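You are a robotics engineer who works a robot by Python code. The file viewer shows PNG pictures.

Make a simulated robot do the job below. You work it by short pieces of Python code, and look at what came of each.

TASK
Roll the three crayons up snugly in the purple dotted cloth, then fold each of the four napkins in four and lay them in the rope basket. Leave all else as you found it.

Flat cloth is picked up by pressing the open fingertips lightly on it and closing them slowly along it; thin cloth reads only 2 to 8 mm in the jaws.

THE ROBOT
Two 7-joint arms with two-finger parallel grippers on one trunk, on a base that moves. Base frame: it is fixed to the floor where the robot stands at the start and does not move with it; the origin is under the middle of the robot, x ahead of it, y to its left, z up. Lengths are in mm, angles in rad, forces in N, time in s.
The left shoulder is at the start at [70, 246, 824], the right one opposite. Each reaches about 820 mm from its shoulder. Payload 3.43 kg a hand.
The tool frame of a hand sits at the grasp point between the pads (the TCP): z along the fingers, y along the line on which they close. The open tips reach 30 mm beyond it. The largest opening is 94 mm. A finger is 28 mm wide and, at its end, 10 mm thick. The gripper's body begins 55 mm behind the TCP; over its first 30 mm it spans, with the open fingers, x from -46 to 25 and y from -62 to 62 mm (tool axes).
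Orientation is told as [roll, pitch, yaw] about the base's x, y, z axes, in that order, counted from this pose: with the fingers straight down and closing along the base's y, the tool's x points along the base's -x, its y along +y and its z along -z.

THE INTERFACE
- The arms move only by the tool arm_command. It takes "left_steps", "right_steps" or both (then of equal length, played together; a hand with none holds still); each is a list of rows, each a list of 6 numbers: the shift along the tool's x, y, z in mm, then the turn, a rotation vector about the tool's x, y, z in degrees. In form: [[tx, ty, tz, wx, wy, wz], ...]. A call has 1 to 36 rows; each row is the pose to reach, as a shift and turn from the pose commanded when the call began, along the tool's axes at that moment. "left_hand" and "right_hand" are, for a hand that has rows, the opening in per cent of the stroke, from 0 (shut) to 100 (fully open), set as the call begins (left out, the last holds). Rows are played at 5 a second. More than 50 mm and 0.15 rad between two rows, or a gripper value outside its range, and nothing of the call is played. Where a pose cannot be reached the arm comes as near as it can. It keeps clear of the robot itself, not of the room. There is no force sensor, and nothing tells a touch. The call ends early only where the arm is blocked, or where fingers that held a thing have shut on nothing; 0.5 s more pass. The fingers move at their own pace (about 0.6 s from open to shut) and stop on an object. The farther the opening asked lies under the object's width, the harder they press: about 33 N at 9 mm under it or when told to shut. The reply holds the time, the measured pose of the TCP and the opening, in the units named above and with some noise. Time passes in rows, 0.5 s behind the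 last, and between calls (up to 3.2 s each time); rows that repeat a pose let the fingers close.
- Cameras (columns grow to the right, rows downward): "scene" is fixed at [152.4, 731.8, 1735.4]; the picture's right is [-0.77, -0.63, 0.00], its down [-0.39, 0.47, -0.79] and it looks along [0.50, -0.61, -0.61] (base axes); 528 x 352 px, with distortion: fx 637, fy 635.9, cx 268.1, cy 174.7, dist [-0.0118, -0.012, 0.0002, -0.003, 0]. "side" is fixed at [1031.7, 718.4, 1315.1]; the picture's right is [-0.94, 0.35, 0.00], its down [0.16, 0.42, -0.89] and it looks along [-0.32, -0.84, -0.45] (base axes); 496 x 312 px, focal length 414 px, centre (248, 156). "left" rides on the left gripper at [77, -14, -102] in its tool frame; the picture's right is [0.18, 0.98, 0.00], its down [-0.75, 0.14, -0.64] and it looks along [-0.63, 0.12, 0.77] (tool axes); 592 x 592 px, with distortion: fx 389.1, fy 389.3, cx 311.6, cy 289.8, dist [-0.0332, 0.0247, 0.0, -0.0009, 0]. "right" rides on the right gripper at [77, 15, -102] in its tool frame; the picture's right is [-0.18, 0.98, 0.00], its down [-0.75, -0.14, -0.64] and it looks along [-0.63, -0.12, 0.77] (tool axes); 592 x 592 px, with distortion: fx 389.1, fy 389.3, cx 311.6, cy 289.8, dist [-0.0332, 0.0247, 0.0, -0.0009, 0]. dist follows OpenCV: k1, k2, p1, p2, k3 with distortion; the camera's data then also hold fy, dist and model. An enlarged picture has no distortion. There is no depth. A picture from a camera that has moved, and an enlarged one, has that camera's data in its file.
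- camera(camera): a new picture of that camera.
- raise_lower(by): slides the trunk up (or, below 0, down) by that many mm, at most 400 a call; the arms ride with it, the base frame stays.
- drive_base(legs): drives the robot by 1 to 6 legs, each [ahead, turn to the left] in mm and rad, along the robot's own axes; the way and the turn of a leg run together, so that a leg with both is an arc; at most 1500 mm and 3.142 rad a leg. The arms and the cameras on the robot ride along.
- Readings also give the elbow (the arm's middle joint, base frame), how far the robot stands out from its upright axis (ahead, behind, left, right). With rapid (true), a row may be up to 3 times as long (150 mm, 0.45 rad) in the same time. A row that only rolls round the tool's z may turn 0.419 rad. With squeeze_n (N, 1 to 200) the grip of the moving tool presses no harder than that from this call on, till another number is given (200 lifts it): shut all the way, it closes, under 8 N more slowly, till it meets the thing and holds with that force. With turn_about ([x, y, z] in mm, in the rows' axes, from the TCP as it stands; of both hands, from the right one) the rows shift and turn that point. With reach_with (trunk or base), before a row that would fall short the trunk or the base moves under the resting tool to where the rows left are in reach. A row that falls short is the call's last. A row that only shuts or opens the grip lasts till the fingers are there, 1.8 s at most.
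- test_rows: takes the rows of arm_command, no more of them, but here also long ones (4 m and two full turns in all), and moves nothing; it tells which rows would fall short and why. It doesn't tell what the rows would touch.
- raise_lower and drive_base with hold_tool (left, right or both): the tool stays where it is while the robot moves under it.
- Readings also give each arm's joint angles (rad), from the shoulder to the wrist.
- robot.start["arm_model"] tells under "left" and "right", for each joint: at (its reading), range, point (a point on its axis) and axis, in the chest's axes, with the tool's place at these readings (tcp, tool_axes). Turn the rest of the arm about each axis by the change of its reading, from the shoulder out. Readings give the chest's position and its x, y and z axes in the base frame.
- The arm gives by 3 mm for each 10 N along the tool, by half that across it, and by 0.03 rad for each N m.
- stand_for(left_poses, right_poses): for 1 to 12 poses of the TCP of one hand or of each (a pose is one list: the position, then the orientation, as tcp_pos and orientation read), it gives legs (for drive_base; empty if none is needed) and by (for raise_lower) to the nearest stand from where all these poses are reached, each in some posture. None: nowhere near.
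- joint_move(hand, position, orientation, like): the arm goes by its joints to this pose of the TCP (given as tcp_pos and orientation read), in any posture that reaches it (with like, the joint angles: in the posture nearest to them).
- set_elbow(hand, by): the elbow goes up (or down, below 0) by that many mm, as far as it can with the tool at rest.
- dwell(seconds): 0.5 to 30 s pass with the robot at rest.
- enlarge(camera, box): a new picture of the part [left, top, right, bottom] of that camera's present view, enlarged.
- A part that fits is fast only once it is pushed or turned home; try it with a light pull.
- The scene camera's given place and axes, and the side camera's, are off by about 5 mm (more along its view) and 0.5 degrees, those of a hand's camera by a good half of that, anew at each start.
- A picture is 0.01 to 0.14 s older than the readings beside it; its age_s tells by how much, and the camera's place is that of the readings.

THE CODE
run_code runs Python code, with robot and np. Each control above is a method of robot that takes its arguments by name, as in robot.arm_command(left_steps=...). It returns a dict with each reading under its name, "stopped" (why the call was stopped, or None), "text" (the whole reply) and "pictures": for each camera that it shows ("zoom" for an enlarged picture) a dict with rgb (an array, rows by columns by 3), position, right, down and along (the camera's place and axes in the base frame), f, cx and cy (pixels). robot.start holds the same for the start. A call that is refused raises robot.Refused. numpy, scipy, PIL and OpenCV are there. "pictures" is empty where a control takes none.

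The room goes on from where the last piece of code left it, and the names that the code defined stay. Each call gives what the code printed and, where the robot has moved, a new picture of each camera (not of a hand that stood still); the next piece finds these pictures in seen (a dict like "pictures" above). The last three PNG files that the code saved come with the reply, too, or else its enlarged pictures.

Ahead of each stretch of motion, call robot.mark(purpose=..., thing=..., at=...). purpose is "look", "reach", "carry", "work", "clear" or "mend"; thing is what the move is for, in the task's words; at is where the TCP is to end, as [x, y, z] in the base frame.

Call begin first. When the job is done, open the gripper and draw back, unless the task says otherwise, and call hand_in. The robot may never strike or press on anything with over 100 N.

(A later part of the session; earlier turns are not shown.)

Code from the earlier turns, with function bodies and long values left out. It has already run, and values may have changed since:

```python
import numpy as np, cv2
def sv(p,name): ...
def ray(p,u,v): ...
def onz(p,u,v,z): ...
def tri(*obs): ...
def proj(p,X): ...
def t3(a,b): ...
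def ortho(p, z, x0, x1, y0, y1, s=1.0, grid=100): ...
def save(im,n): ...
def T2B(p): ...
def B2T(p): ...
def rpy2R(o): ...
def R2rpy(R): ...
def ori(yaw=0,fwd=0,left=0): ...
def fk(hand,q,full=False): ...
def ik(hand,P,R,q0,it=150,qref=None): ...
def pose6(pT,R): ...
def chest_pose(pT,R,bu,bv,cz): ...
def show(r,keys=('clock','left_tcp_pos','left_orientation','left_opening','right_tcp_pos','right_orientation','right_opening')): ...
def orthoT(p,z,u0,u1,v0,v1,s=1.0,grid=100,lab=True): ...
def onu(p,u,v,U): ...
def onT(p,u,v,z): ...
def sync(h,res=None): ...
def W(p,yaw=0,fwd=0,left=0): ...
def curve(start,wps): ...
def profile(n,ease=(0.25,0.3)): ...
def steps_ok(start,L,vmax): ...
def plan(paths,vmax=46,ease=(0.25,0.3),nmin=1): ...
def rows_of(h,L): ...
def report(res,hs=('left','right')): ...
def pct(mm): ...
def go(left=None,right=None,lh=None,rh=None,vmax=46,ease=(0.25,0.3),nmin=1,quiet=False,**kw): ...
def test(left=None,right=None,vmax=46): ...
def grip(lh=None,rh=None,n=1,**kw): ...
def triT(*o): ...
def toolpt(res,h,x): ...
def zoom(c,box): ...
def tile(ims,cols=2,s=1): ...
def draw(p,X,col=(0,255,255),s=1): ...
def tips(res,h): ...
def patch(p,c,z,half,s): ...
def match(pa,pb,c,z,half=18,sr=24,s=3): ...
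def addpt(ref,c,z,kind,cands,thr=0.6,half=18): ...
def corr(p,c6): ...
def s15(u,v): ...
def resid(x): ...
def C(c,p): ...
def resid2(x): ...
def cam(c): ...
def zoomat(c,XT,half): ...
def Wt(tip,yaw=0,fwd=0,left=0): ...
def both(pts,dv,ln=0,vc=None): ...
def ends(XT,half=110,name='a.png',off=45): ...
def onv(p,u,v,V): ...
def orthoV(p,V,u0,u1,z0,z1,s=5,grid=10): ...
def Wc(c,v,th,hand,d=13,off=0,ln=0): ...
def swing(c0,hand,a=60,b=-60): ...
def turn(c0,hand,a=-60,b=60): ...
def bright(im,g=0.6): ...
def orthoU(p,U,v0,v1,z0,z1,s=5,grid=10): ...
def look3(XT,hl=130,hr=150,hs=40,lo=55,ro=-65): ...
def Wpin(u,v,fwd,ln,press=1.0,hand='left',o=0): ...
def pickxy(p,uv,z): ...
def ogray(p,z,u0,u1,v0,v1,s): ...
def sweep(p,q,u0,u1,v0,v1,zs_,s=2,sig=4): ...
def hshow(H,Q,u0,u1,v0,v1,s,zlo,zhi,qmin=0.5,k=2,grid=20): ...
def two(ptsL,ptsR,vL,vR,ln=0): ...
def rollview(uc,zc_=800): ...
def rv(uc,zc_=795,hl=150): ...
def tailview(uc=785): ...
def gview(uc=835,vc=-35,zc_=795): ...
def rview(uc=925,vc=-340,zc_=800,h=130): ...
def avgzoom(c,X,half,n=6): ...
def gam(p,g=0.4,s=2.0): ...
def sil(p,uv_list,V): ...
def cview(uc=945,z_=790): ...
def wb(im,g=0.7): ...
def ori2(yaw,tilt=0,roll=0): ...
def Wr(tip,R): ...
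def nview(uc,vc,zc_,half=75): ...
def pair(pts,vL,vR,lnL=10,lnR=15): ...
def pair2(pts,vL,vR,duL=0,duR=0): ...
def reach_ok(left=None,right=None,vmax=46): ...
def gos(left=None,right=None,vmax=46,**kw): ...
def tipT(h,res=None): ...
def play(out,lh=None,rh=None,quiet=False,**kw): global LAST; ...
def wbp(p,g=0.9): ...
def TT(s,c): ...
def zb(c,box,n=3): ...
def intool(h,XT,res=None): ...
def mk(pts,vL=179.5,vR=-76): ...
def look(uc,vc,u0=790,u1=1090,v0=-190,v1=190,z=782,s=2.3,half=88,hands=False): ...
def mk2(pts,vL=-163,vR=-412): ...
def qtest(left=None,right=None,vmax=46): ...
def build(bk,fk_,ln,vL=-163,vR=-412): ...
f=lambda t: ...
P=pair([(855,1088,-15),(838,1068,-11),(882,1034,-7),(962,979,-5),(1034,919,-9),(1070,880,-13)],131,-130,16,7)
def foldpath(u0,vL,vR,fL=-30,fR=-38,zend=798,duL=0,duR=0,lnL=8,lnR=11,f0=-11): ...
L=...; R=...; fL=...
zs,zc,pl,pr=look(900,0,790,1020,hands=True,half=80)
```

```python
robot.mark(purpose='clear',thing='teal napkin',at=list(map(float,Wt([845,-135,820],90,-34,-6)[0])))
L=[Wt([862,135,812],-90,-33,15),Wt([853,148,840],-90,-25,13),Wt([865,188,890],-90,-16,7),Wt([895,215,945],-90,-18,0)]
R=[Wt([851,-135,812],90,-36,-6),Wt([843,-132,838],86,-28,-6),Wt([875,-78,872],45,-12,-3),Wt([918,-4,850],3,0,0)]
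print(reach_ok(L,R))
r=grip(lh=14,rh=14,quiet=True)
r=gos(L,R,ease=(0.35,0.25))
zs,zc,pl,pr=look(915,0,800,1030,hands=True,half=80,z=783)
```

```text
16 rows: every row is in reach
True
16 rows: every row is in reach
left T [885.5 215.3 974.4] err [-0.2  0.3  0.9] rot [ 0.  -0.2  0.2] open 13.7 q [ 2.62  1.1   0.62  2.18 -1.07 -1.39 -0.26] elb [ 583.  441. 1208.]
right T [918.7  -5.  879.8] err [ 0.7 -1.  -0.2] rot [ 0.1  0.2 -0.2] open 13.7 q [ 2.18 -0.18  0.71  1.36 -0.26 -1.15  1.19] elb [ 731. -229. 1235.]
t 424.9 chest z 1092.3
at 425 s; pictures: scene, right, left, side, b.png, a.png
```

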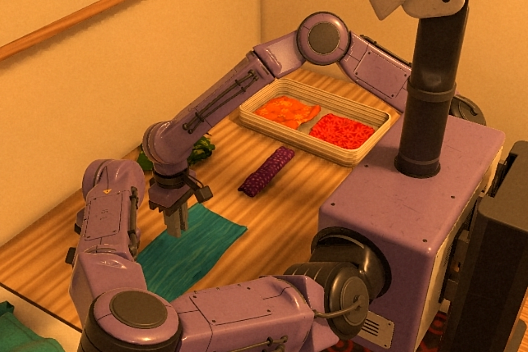

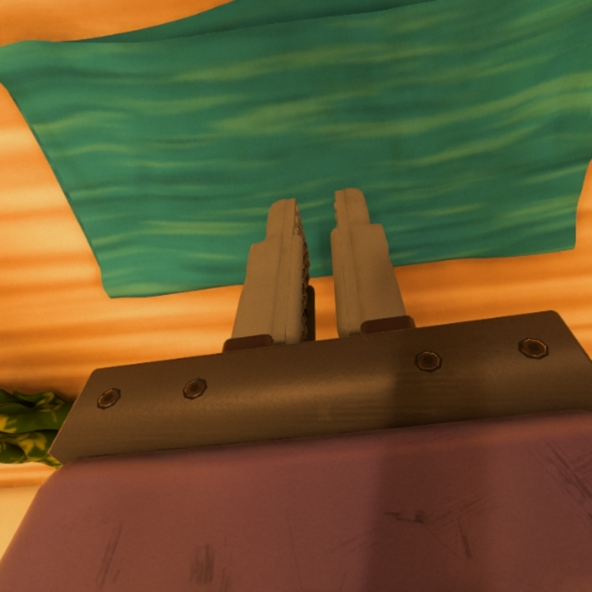

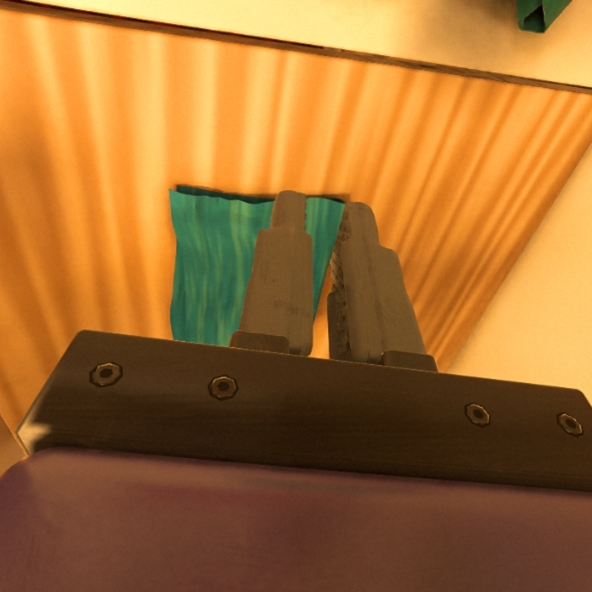

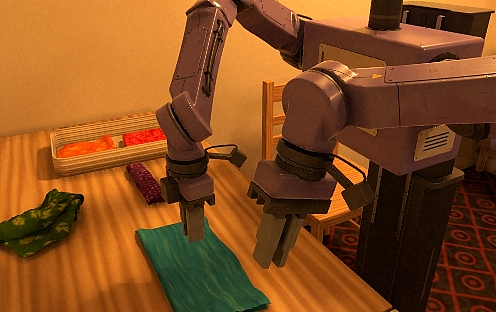

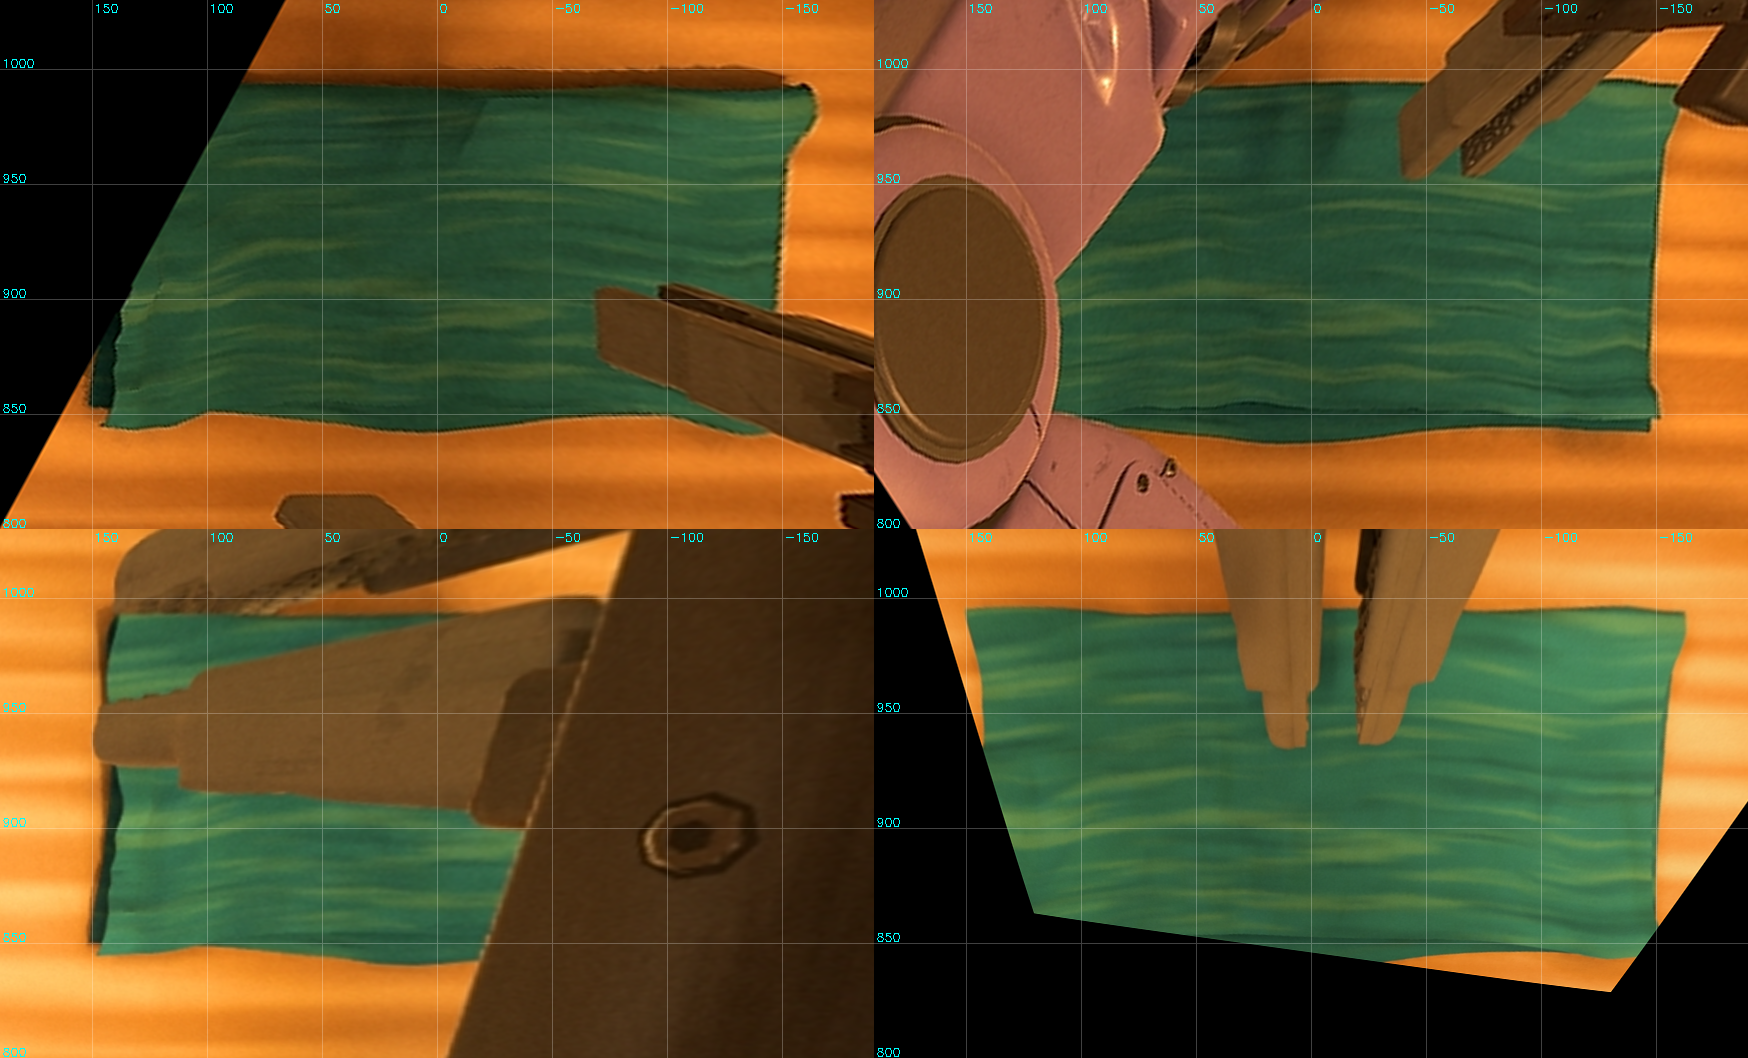

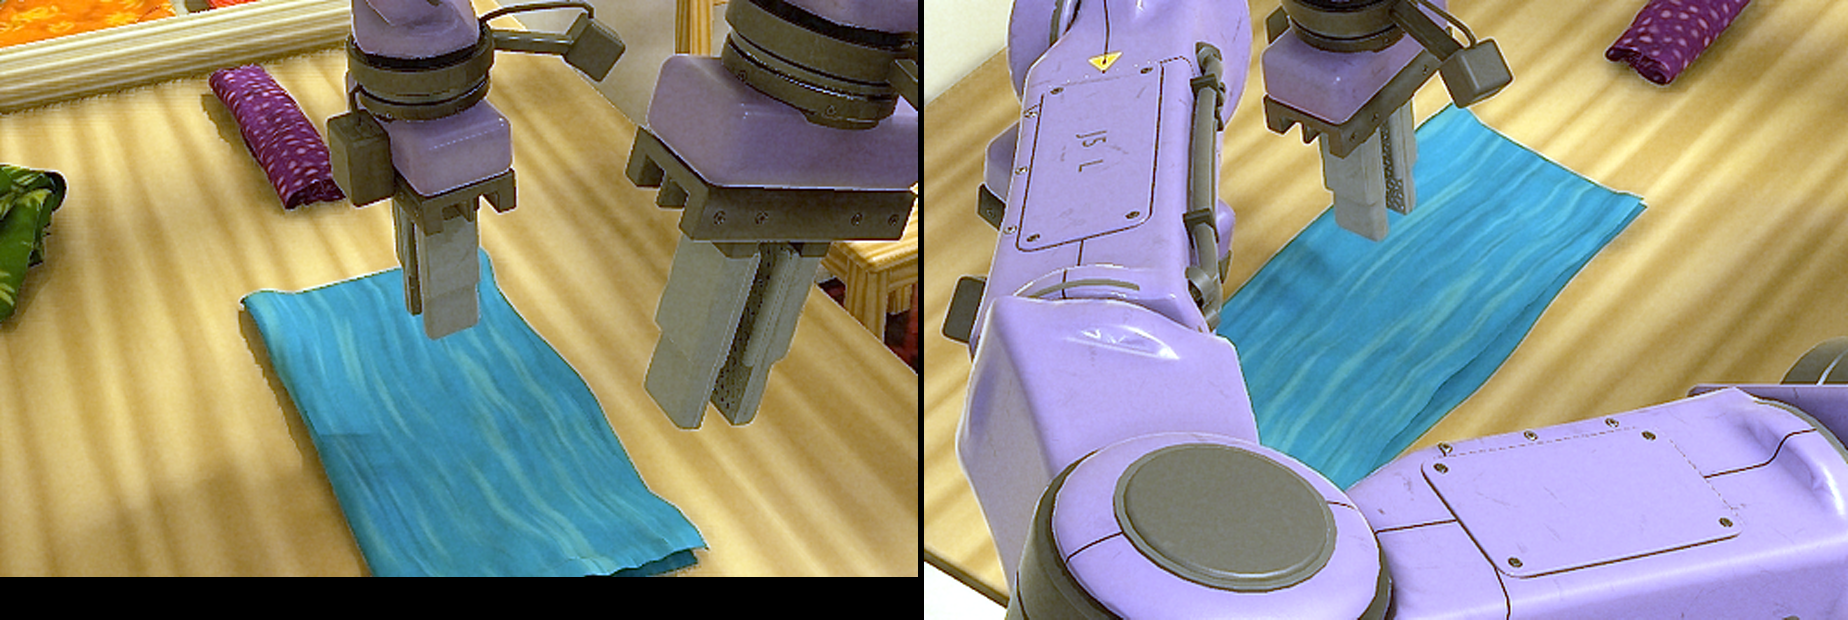

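```python
robot.mark(purpose='reach',thing='teal napkin',at=list(map(float,Wt([919,-3,778.6],-1)[0])))
r=go(right=[Wt([919,-3,805],-1),Wt([919,-3,778.6],-1)],rh=62,vmax=22,ease=(0.25,0.55))
r=grip(rh=0,squeeze_n=7)
zs,zc,pl,pr=look(915,0,800,1030,half=70,z=783)
```

```text
right T [919.6  -3.5 811.4] err [ 0.6 -0.5  2.8] rot [ 0.1 -0.1 -0.1] open 62.3 q [ 2.05 -0.25  0.64  1.31 -0.33 -1.02  1.23] elb [ 744. -213. 1197.]
t 426.2 chest z 1091.8
right T [919.7  -3.8 811.3] err [ 0.7 -0.8  2.7] rot [ 0.1 -0.  -0.4] open 12.2 q [ 2.05 -0.25  0.63  1.31 -0.33 -1.02  1.23] elb [ 744. -213. 1197.]
t 430.4 chest z 1091.6
at 430 s; pictures: scene, right, side, b.png, a.png
```

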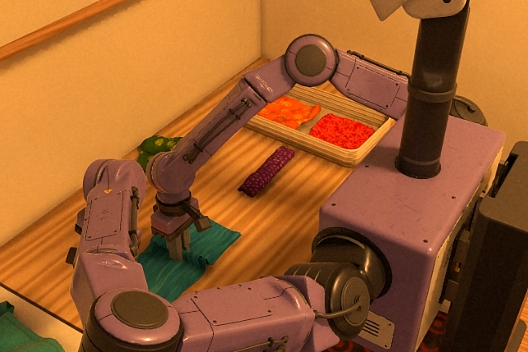

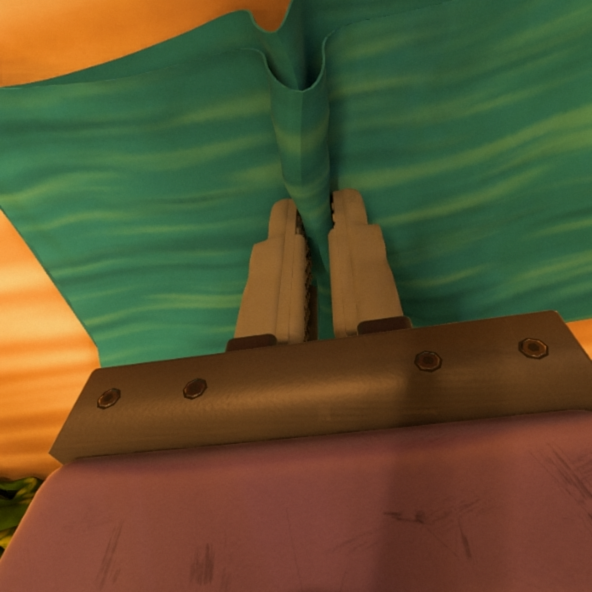

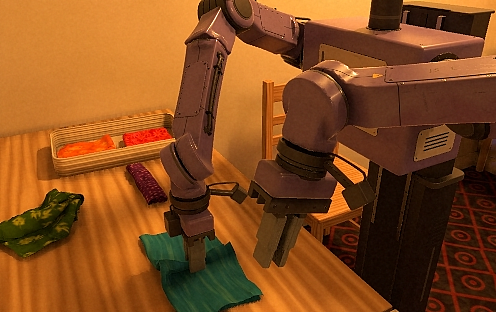

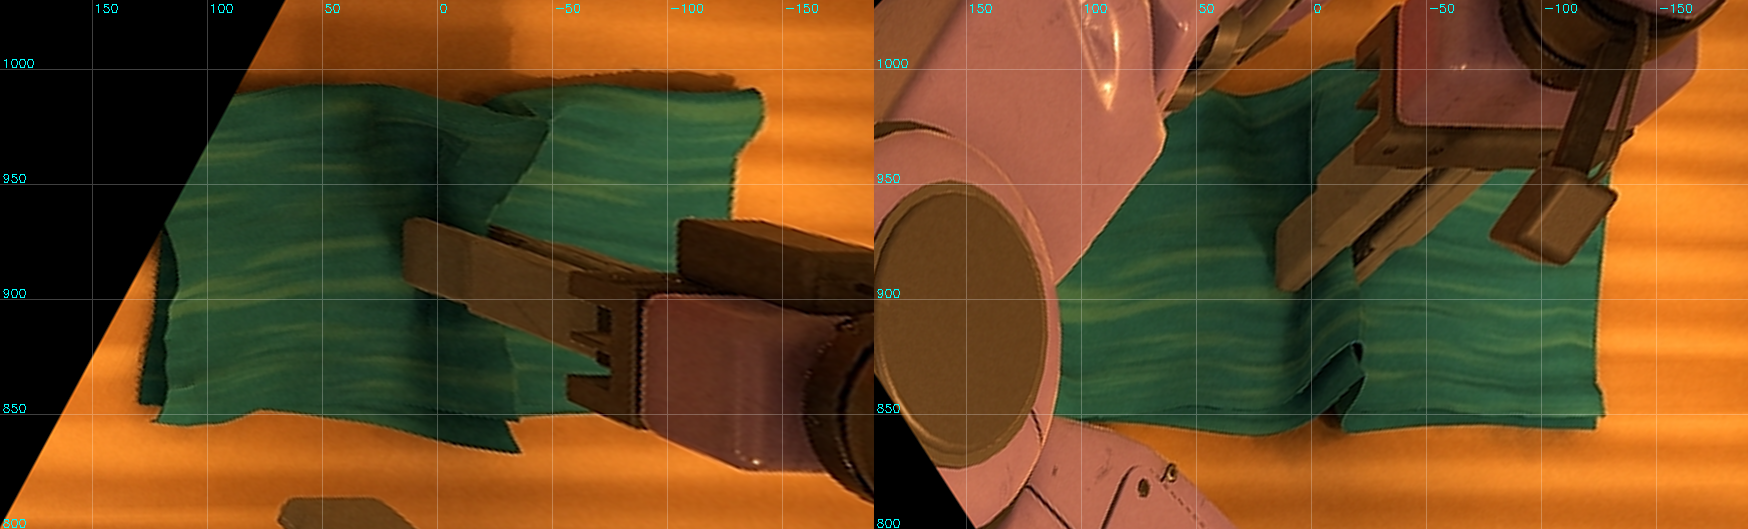

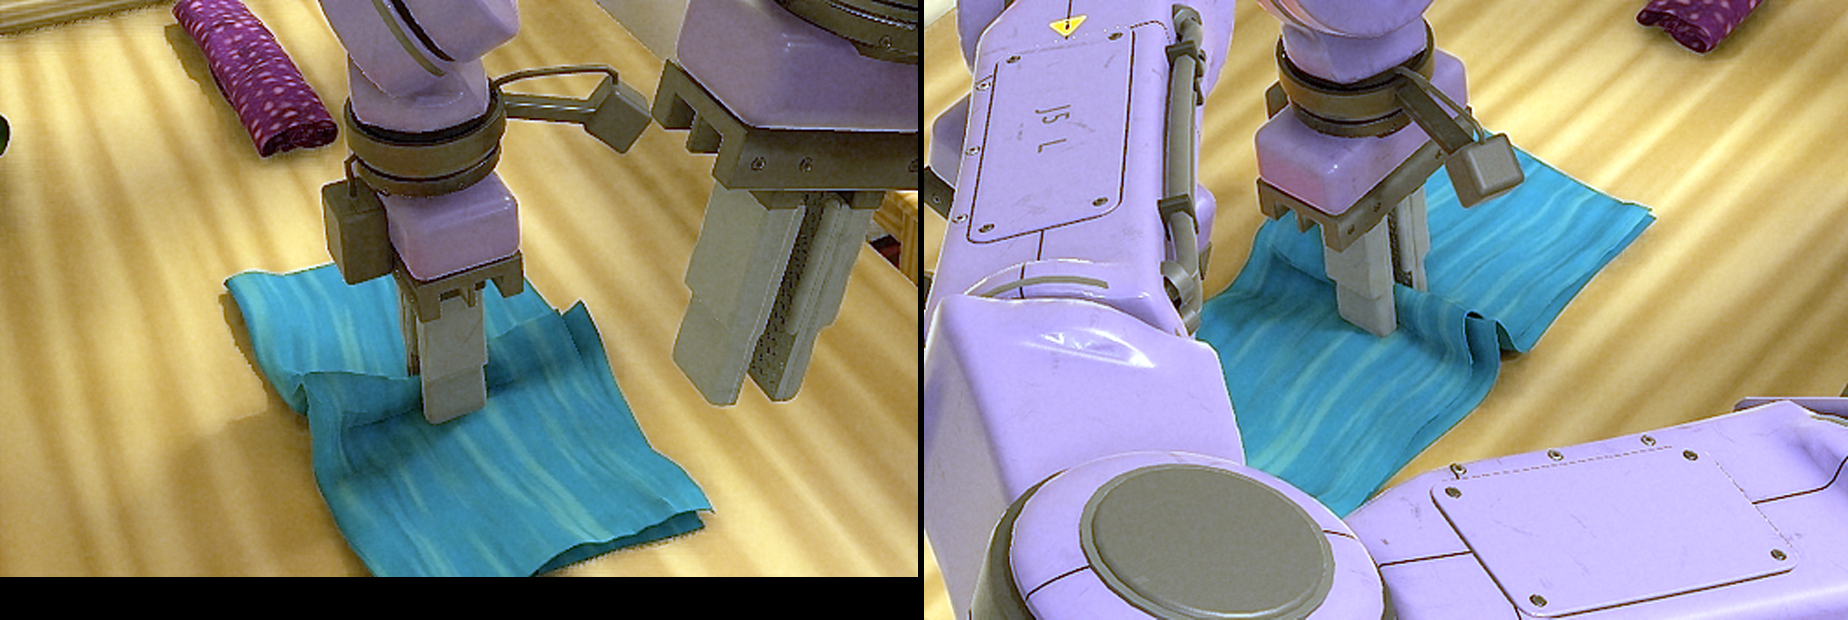

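```python
V=-586
path=[Wt([919,-3,850],-1),Wt([920,-10,930],2),Wt([930,-80,992],18,-3),Wt([975,-290,1015],55,-11),Wt([1070,-510,1008],82,-25),Wt([1135,V,985],88,-35)]
layp=[Wt([1152,V,960],88,-39),Wt([1145,V,932],88,-40),Wt([1105,V,907],88,-40),Wt([1055,V,884],88,-41),Wt([1010,V,862],88,-43),Wt([982,V,842],88,-45),Wt([967,V,823],88,-46)]
print(reach_ok(right=path+layp))
robot.mark(purpose='work',thing='teal napkin',at=list(map(float,path[1][0])))
r=grip(rh=0,n=2,squeeze_n=20)
robot.mark(purpose='carry',thing='teal napkin',at=list(map(float,path[-1][0])))
r=gos(right=path,vmax=36,ease=(0.3,0.25))
zs,zc,pl,pr=nview(1080,-585,890,48)
save(pr['rgb'],'b.png')
```

```text
35 rows: every row is in reach
True
right T [919.8  -3.3 811.3] err [ 0.8 -0.3  2.7] rot [ 0.   0.  -0.4] open 10.6 q [ 2.05 -0.26  0.63  1.3  -0.32 -1.02  1.23] elb [ 745. -212. 1197.]
t 433.3 chest z 1091.6
33 rows: every row is in reach
right T [1117.2 -586.8 1007.8] err [-0.6 -0.8 -1.8] rot [ 0.1 -0.  -0.1] open 2.7 q [ 1.96  0.88  1.01  0.8  -0.81 -1.13 -1.41] elb [ 682. -509. 1155.]
t 440.5 chest z 1091.4
at 441 s; pictures: scene, right, side, a.png, b.png
```

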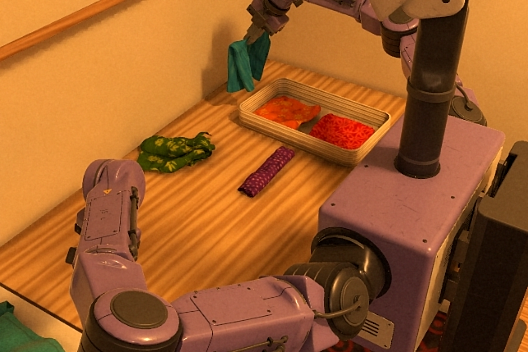

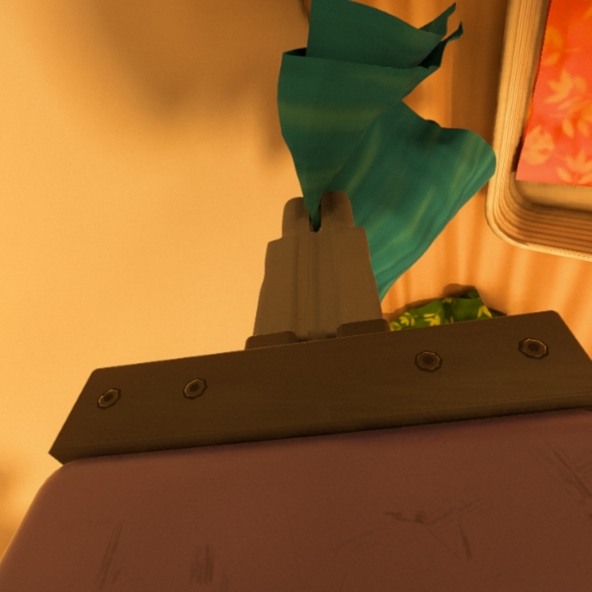

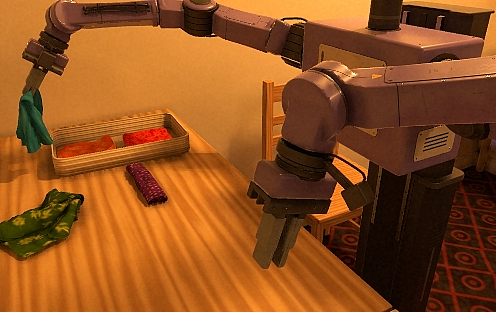

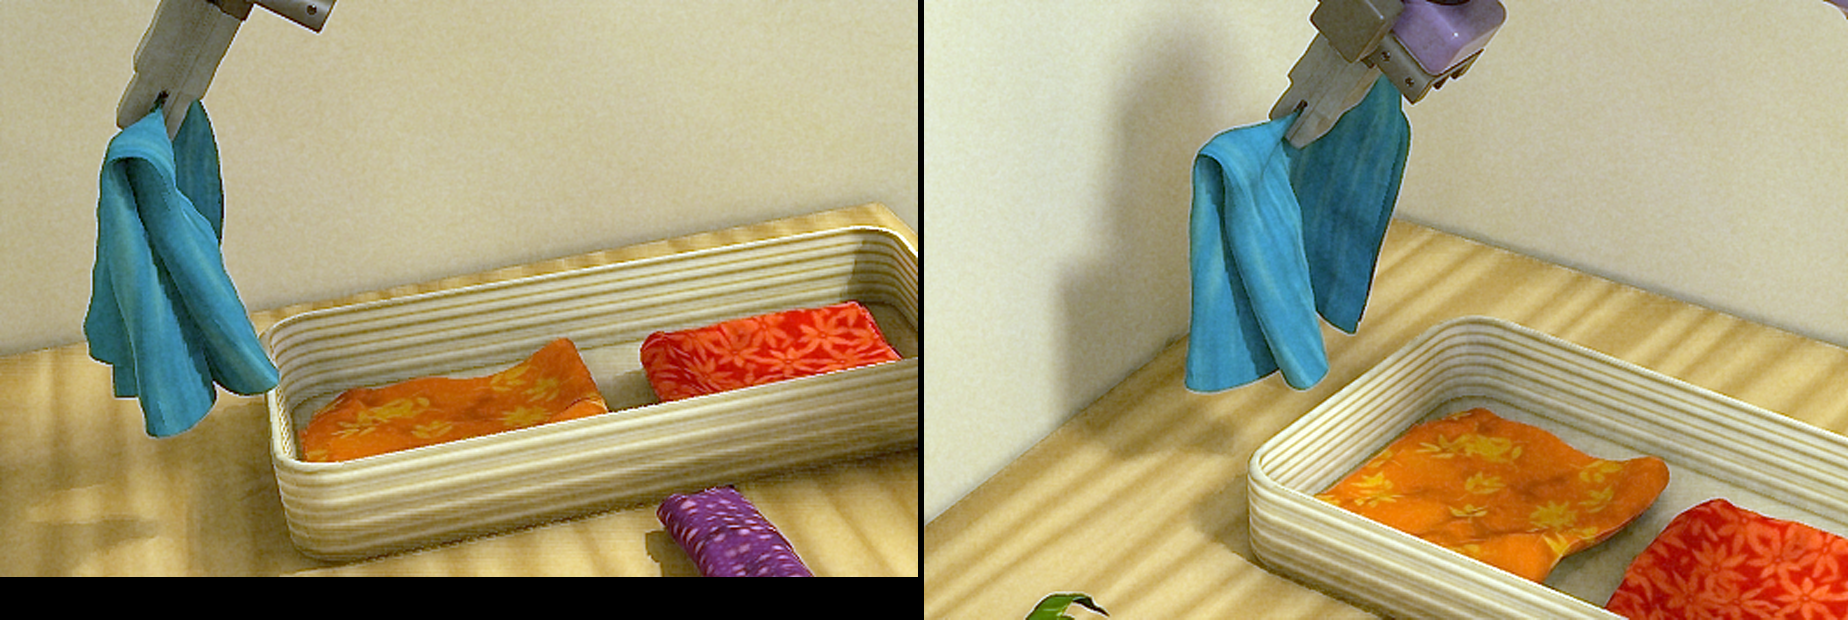

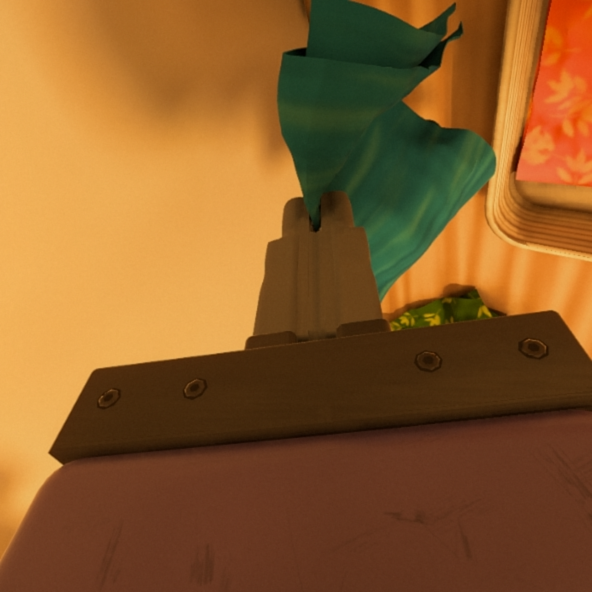

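```python
print('far-left',TT((149,434),(1186,388)))
print('near-left edge',TT((222,388),(1290,386)))
print('lobe',TT((277,380),(1325,375)))
print('near-right', triT((zc,(1355-924)/1.75,333/1.75),(pr,462,28)))
for px in [(495,165),(470,133),(430,120),(403,100)]: print(px,onT(pr,*px,862))
print(tipT('right'))
for f_ in (-28,-32,-36):
    print(f_,f(qtest(right=[Wt([1152,V,965],88,f_),Wt([1150,V,935],88,f_)])), f(qtest(right=[Wt([1163,V,965],88,f_),Wt([1160,V,935],88,f_)])))
```

```text
far-left (array([1161.6, -514.8,  853. ]), [2.1, 2.1])
near-left edge (array([1124.8, -558.5,  848.8]), [5.5, 5.5])
lobe (array([1101.8, -559.9,  854.1]), [1.5, 1.5])
near-right (array([1124.8, -625.8,  843. ]), [1.1, 1.1])
(495, 165) [1097.4 -558.9  862. ]
(470, 133) [1112.1 -577.3  862. ]
(430, 120) [1135.4 -584.9  862. ]
(403, 100) [1151.6 -596.8  862. ]
[1134.4 -586.9  983.2]
-28 [('right', '1', 'the arm is stretched', '3.0')] [('right', '1', 'the arm is stretched', '12.0')]
-32 OK [('right', '1', 'the arm is stretched', '4.0')]
-36 OK OK
at 441 s; pictures: scene, side
```

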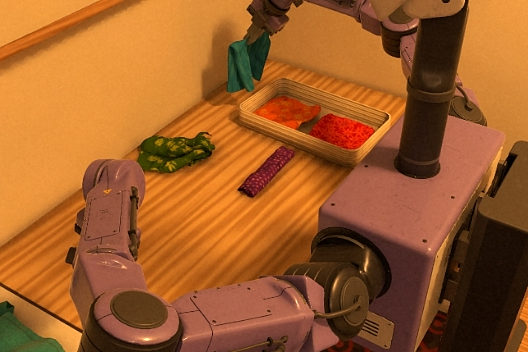

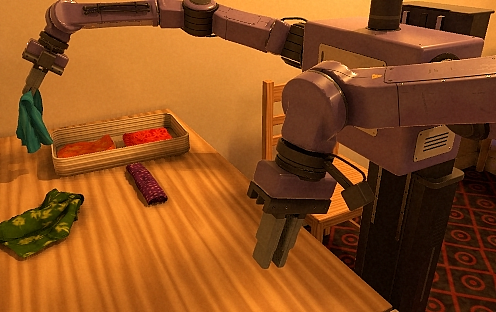

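```python
p1=[Wt([1154,V,962],88,-36),Wt([1153,V,926],88,-36),Wt([1125,V,906],88,-38),Wt([1085,V,894],88,-41),Wt([1055,V,884],88,-42)]
r=gos(right=p1,vmax=18,ease=(0.2,0.2))
zs,zc,pl,pr=nview(1070,-585,850,36)
save(pr['rgb'],'b.png')
```

```text
15 rows: every row is in reach
right T [1034.2 -586.7  904.8] err [-0.8 -0.7 -1.5] rot [ 0.4 -0.  -0.2] open 2.7 q [ 2.05  1.32  0.85  1.44 -1.3  -0.7  -1.25] elb [ 579. -576. 1119.]
t 444.3 chest z 1092.6
at 444 s; pictures: scene, right, side, a.png, b.png
```

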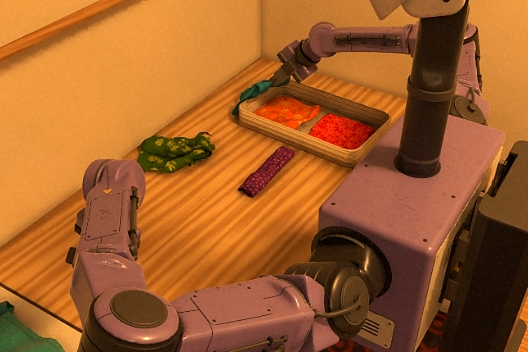

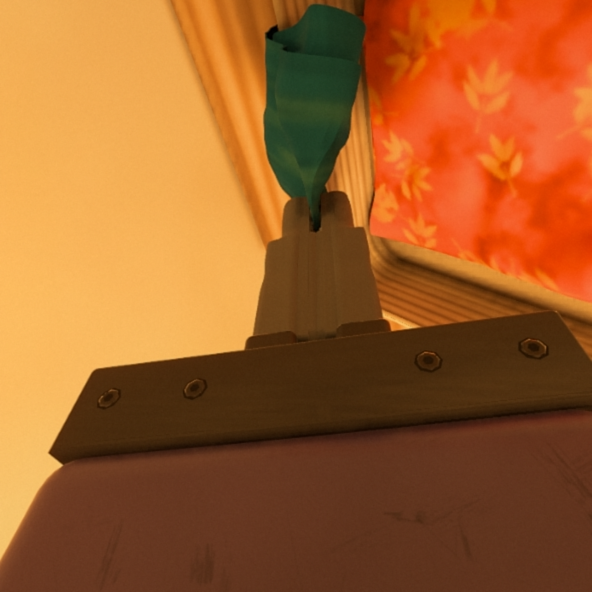

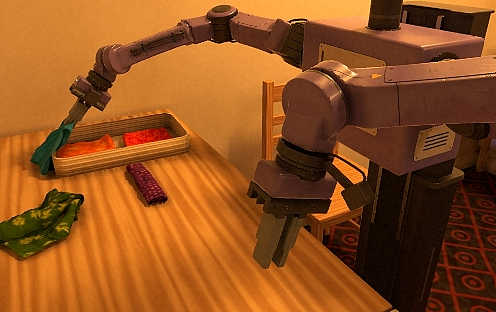

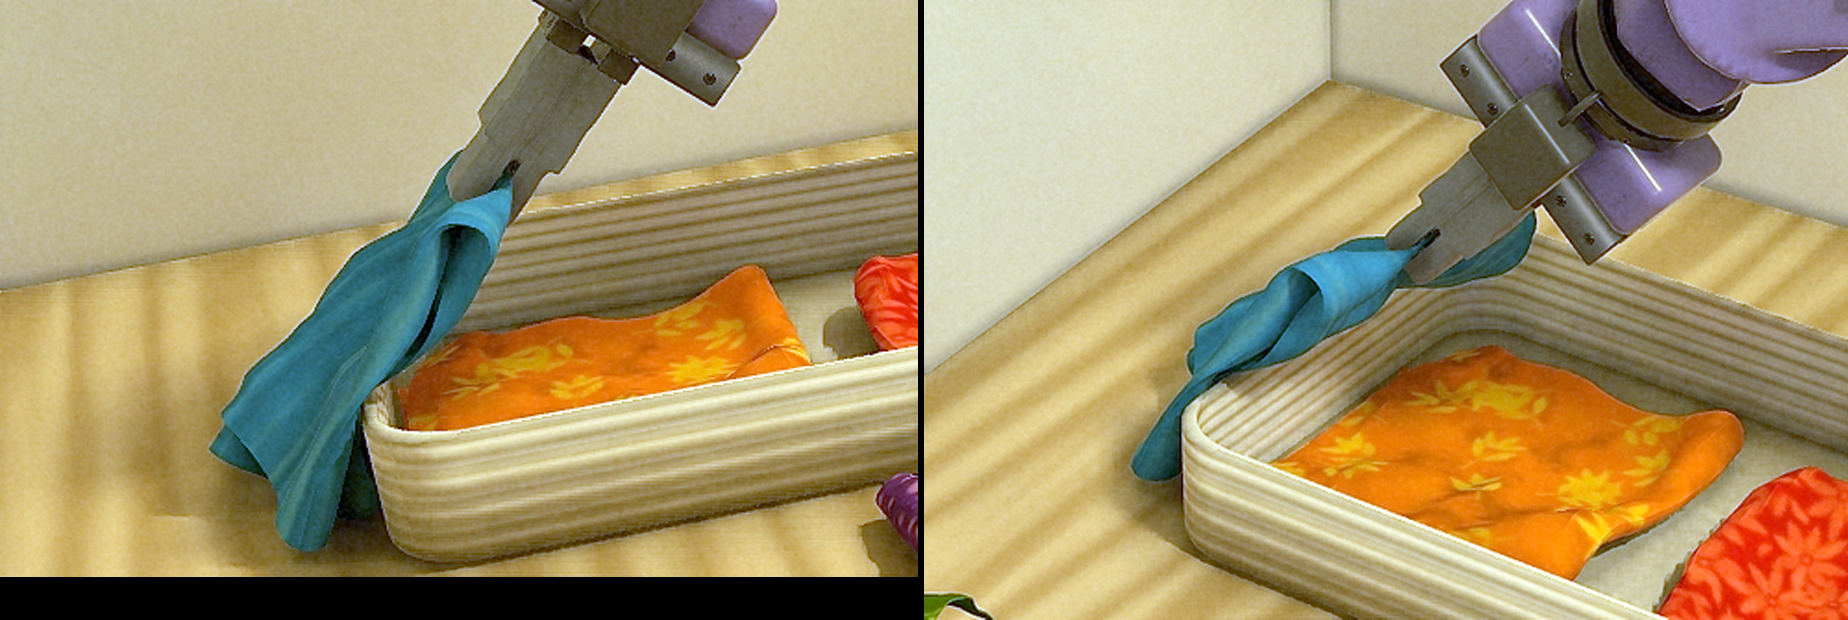

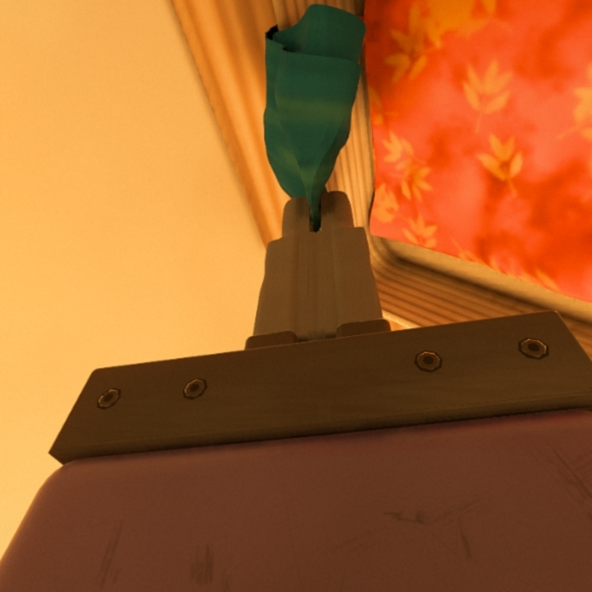

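```python
p2=[Wt([1025,V,870],88,-43),Wt([998,V,855],88,-44),Wt([979,V,840],88,-45),Wt([966,V,823],88,-46)]
robot.mark(purpose='carry',thing='teal napkin',at=list(map(float,p2[-1][0])))
r=gos(right=p2,vmax=14,ease=(0.15,0.25))
zs,zc,pl,pr=nview(1010,-585,815,32)
save(pr['rgb'],'b.png')
```

```text
11 rows: every row is in reach
right T [ 943.9 -587.1  842.2] err [-0.5 -1.1 -1.6] rot [-0.1  0.2 -0.3] open 2.7 q [ 2.08  1.7   0.78  1.76 -1.7  -0.59 -1.16] elb [ 484. -591. 1067.]
t 446.8 chest z 1092.6
at 447 s; pictures: scene, right, side, a.png, b.png
```

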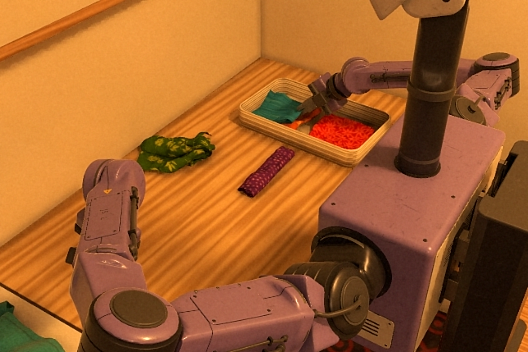

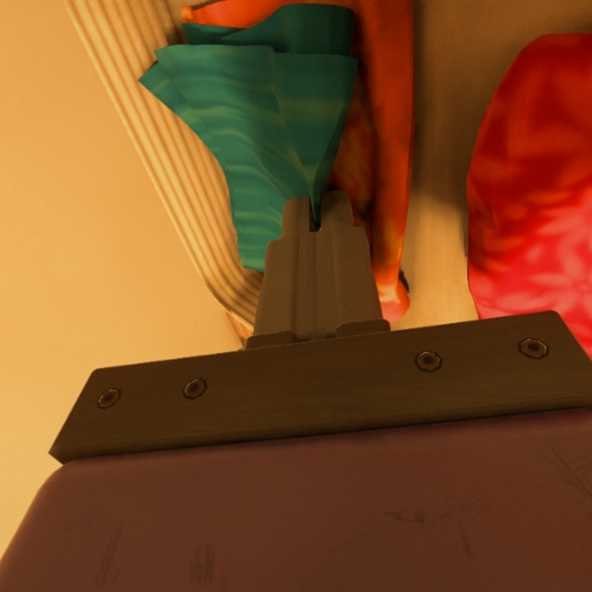

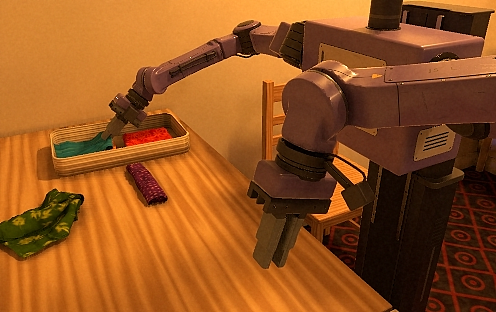

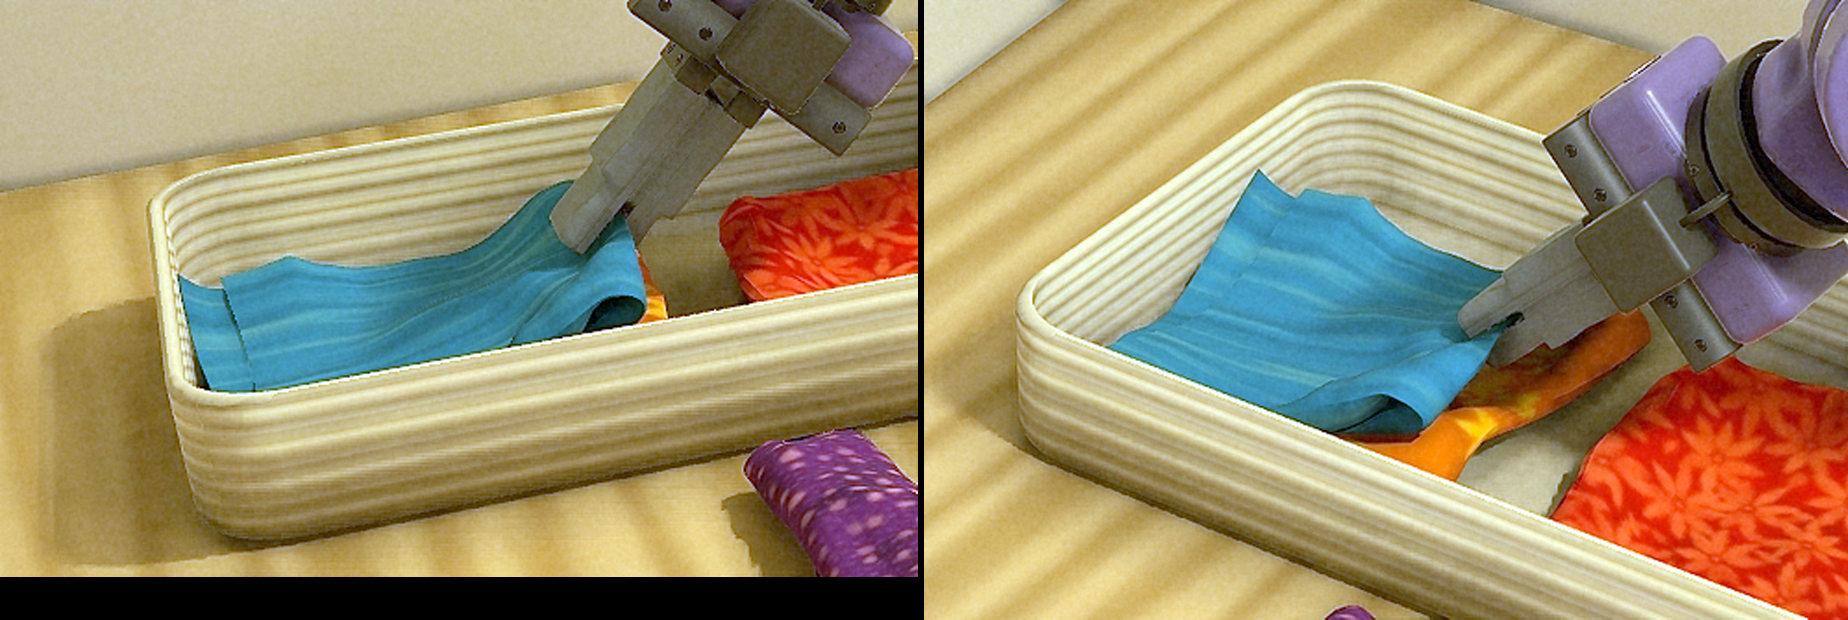

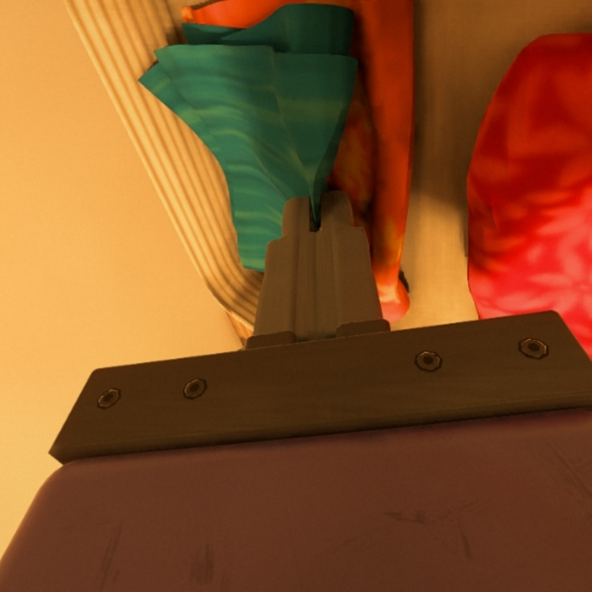

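```python
r=gos(right=[Wt([957,V,821],88,-46),Wt([949,V,821],88,-46)],vmax=8)
zs=avgzoom('side',[1010,-585,812],26,4); zc=avgzoom('scene',[1010,-585,812],29,4); pr=cam('right')
save(tile([cv2.resize(wb(zs['rgb'],0.7),None,fx=1.85,fy=1.85,interpolation=cv2.INTER_CUBIC),cv2.resize(wb(zc['rgb'],0.7),None,fx=1.75,fy=1.75,interpolation=cv2.INTER_CUBIC)],2),'a.png')
b=zb('right',[100,0,420,320],3); save(cv2.resize(bright(b['rgb'],0.6),None,fx=1.6,fy=1.6,interpolation=cv2.INTER_CUBIC),'b.png')
```

```text
3 rows: every row is in reach
right T [ 927.3 -586.5  840.5] err [-0.2 -0.5 -1.3] rot [-0.1  0.3 -0.3] open 2.7 q [ 2.08  1.77  0.8   1.82 -1.72 -0.63 -1.18] elb [ 465. -589. 1057.]
t 447.8 chest z 1092.6
at 448 s; pictures: scene, right, side, a.png, b.png
```

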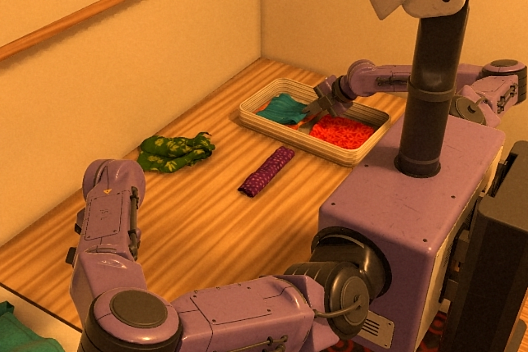

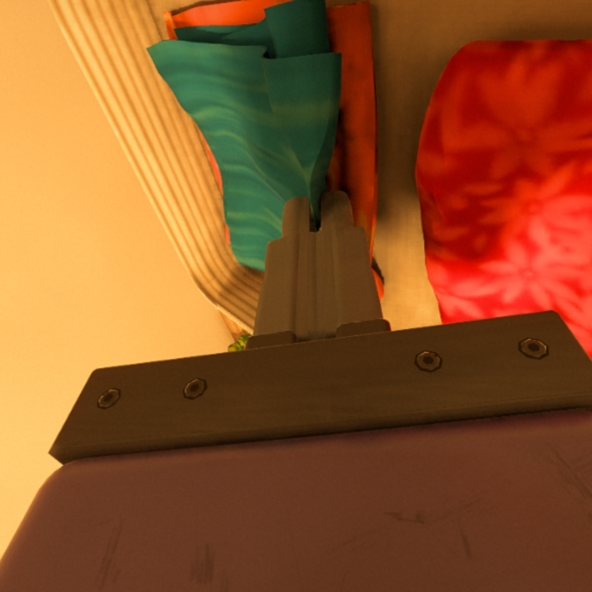

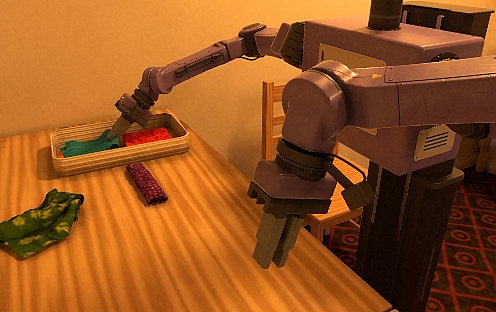

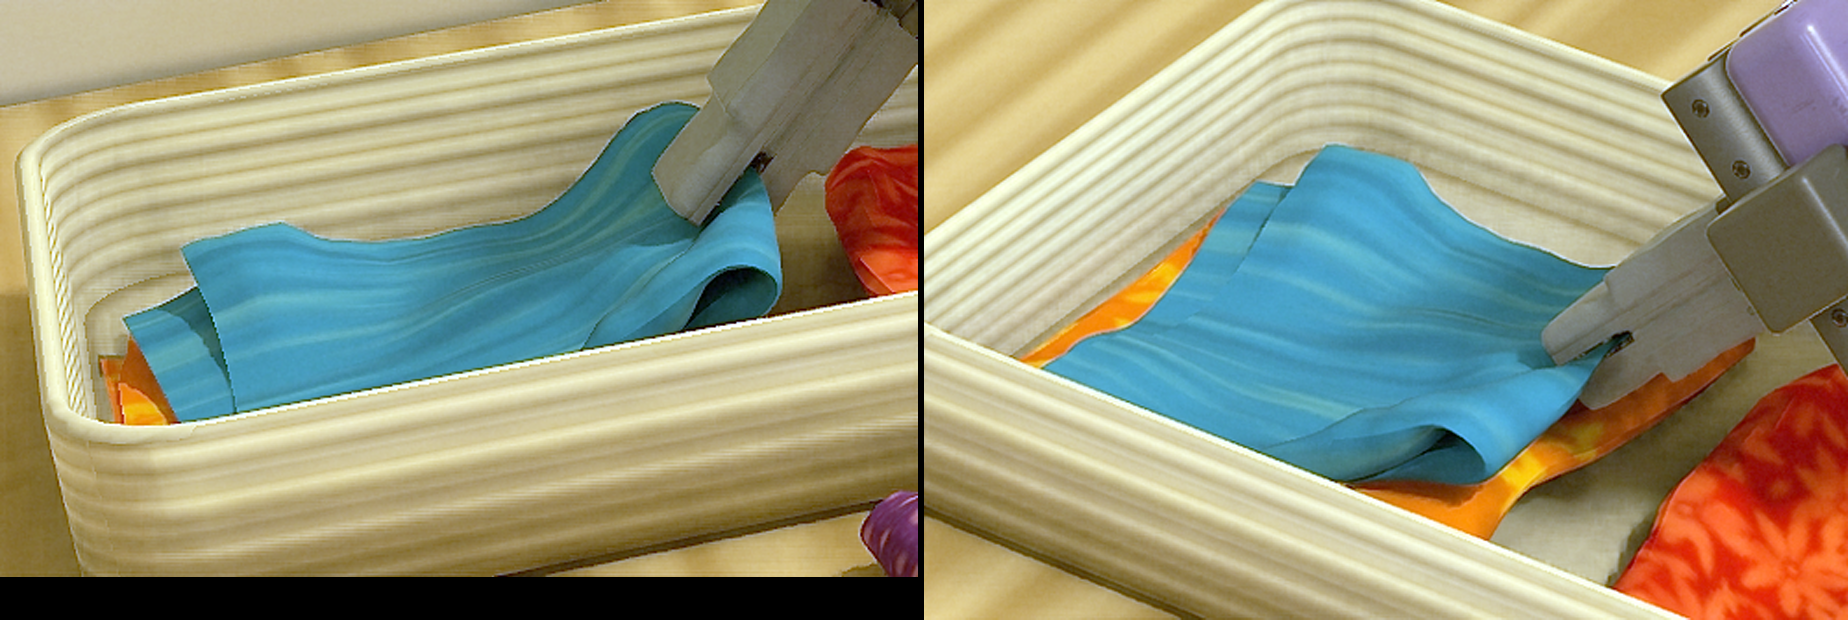

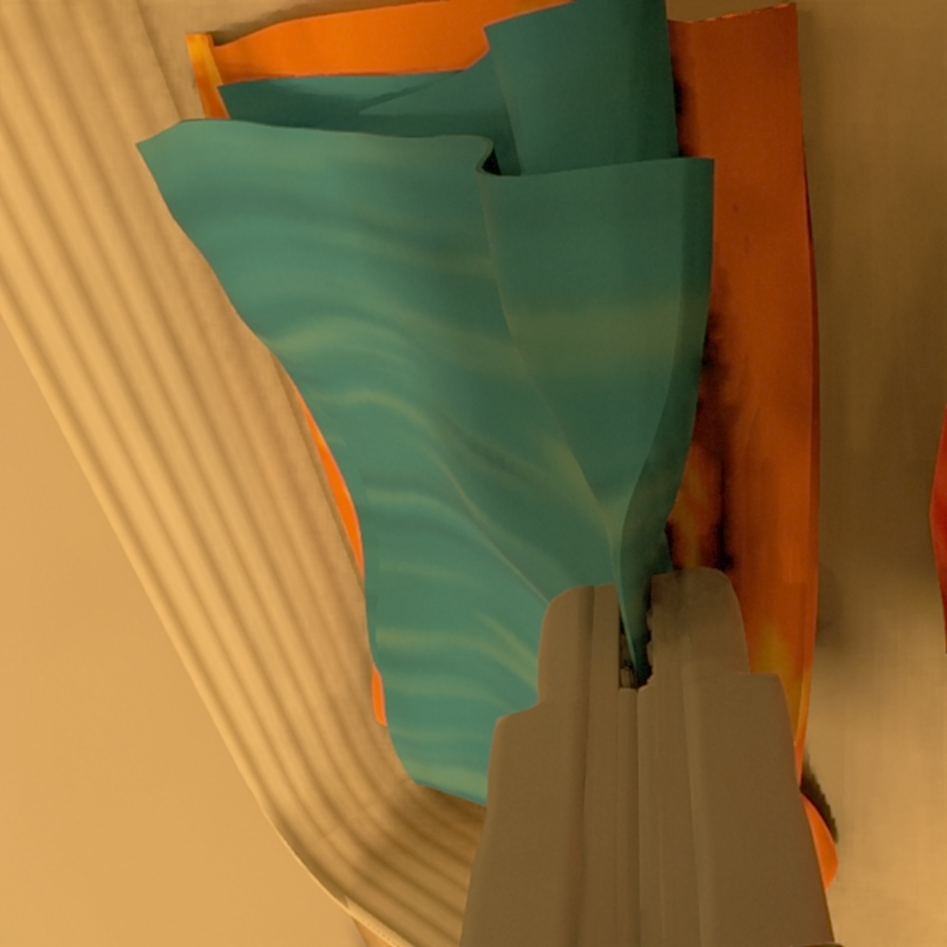

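```python
path=[Wt([935,V,833],88,-46),Wt([922,V,862],88,-43),Wt([950,-560,910],88,-30),Wt([1010,-510,945],88,-16)]
robot.mark(purpose='clear',thing='teal napkin',at=list(map(float,path[-1][0])))
print(reach_ok(right=path))
r=grip(rh=14,quiet=True)
r=gos(right=path,vmax=40,ease=(0.4,0.25))
zs=avgzoom('side',[960,-585,812],34,4); zc=avgzoom('scene',[960,-585,812],38,4); pr=cam('right')
save(tile([cv2.resize(wb(zs['rgb'],0.7),None,fx=1.85,fy=1.85,interpolation=cv2.INTER_CUBIC),cv2.resize(wb(zc['rgb'],0.7),None,fx=1.75,fy=1.75,interpolation=cv2.INTER_CUBIC)],2),'a.png')
save(tile([cv2.resize(bright(pr['rgb'],0.75),None,fx=1.5,fy=1.5,interpolation=cv2.INTER_CUBIC),orthoT(pr,803,820,1120,-720,-450,2.9,50)],2),'b.png')
```

```text
6 rows: every row is in reach
True
7 rows: every row is in reach
right T [1001.5 -510.7  972.3] err [-0.2 -0.7 -1.5] rot [ 0.   0.2 -0.2] open 13.7 q [ 2.09  1.16  1.06  1.43 -0.98 -1.55 -0.85] elb [ 617. -556. 1149.]
t 450.4 chest z 1092.6
at 450 s; pictures: scene, right, side, a.png, b.png
```

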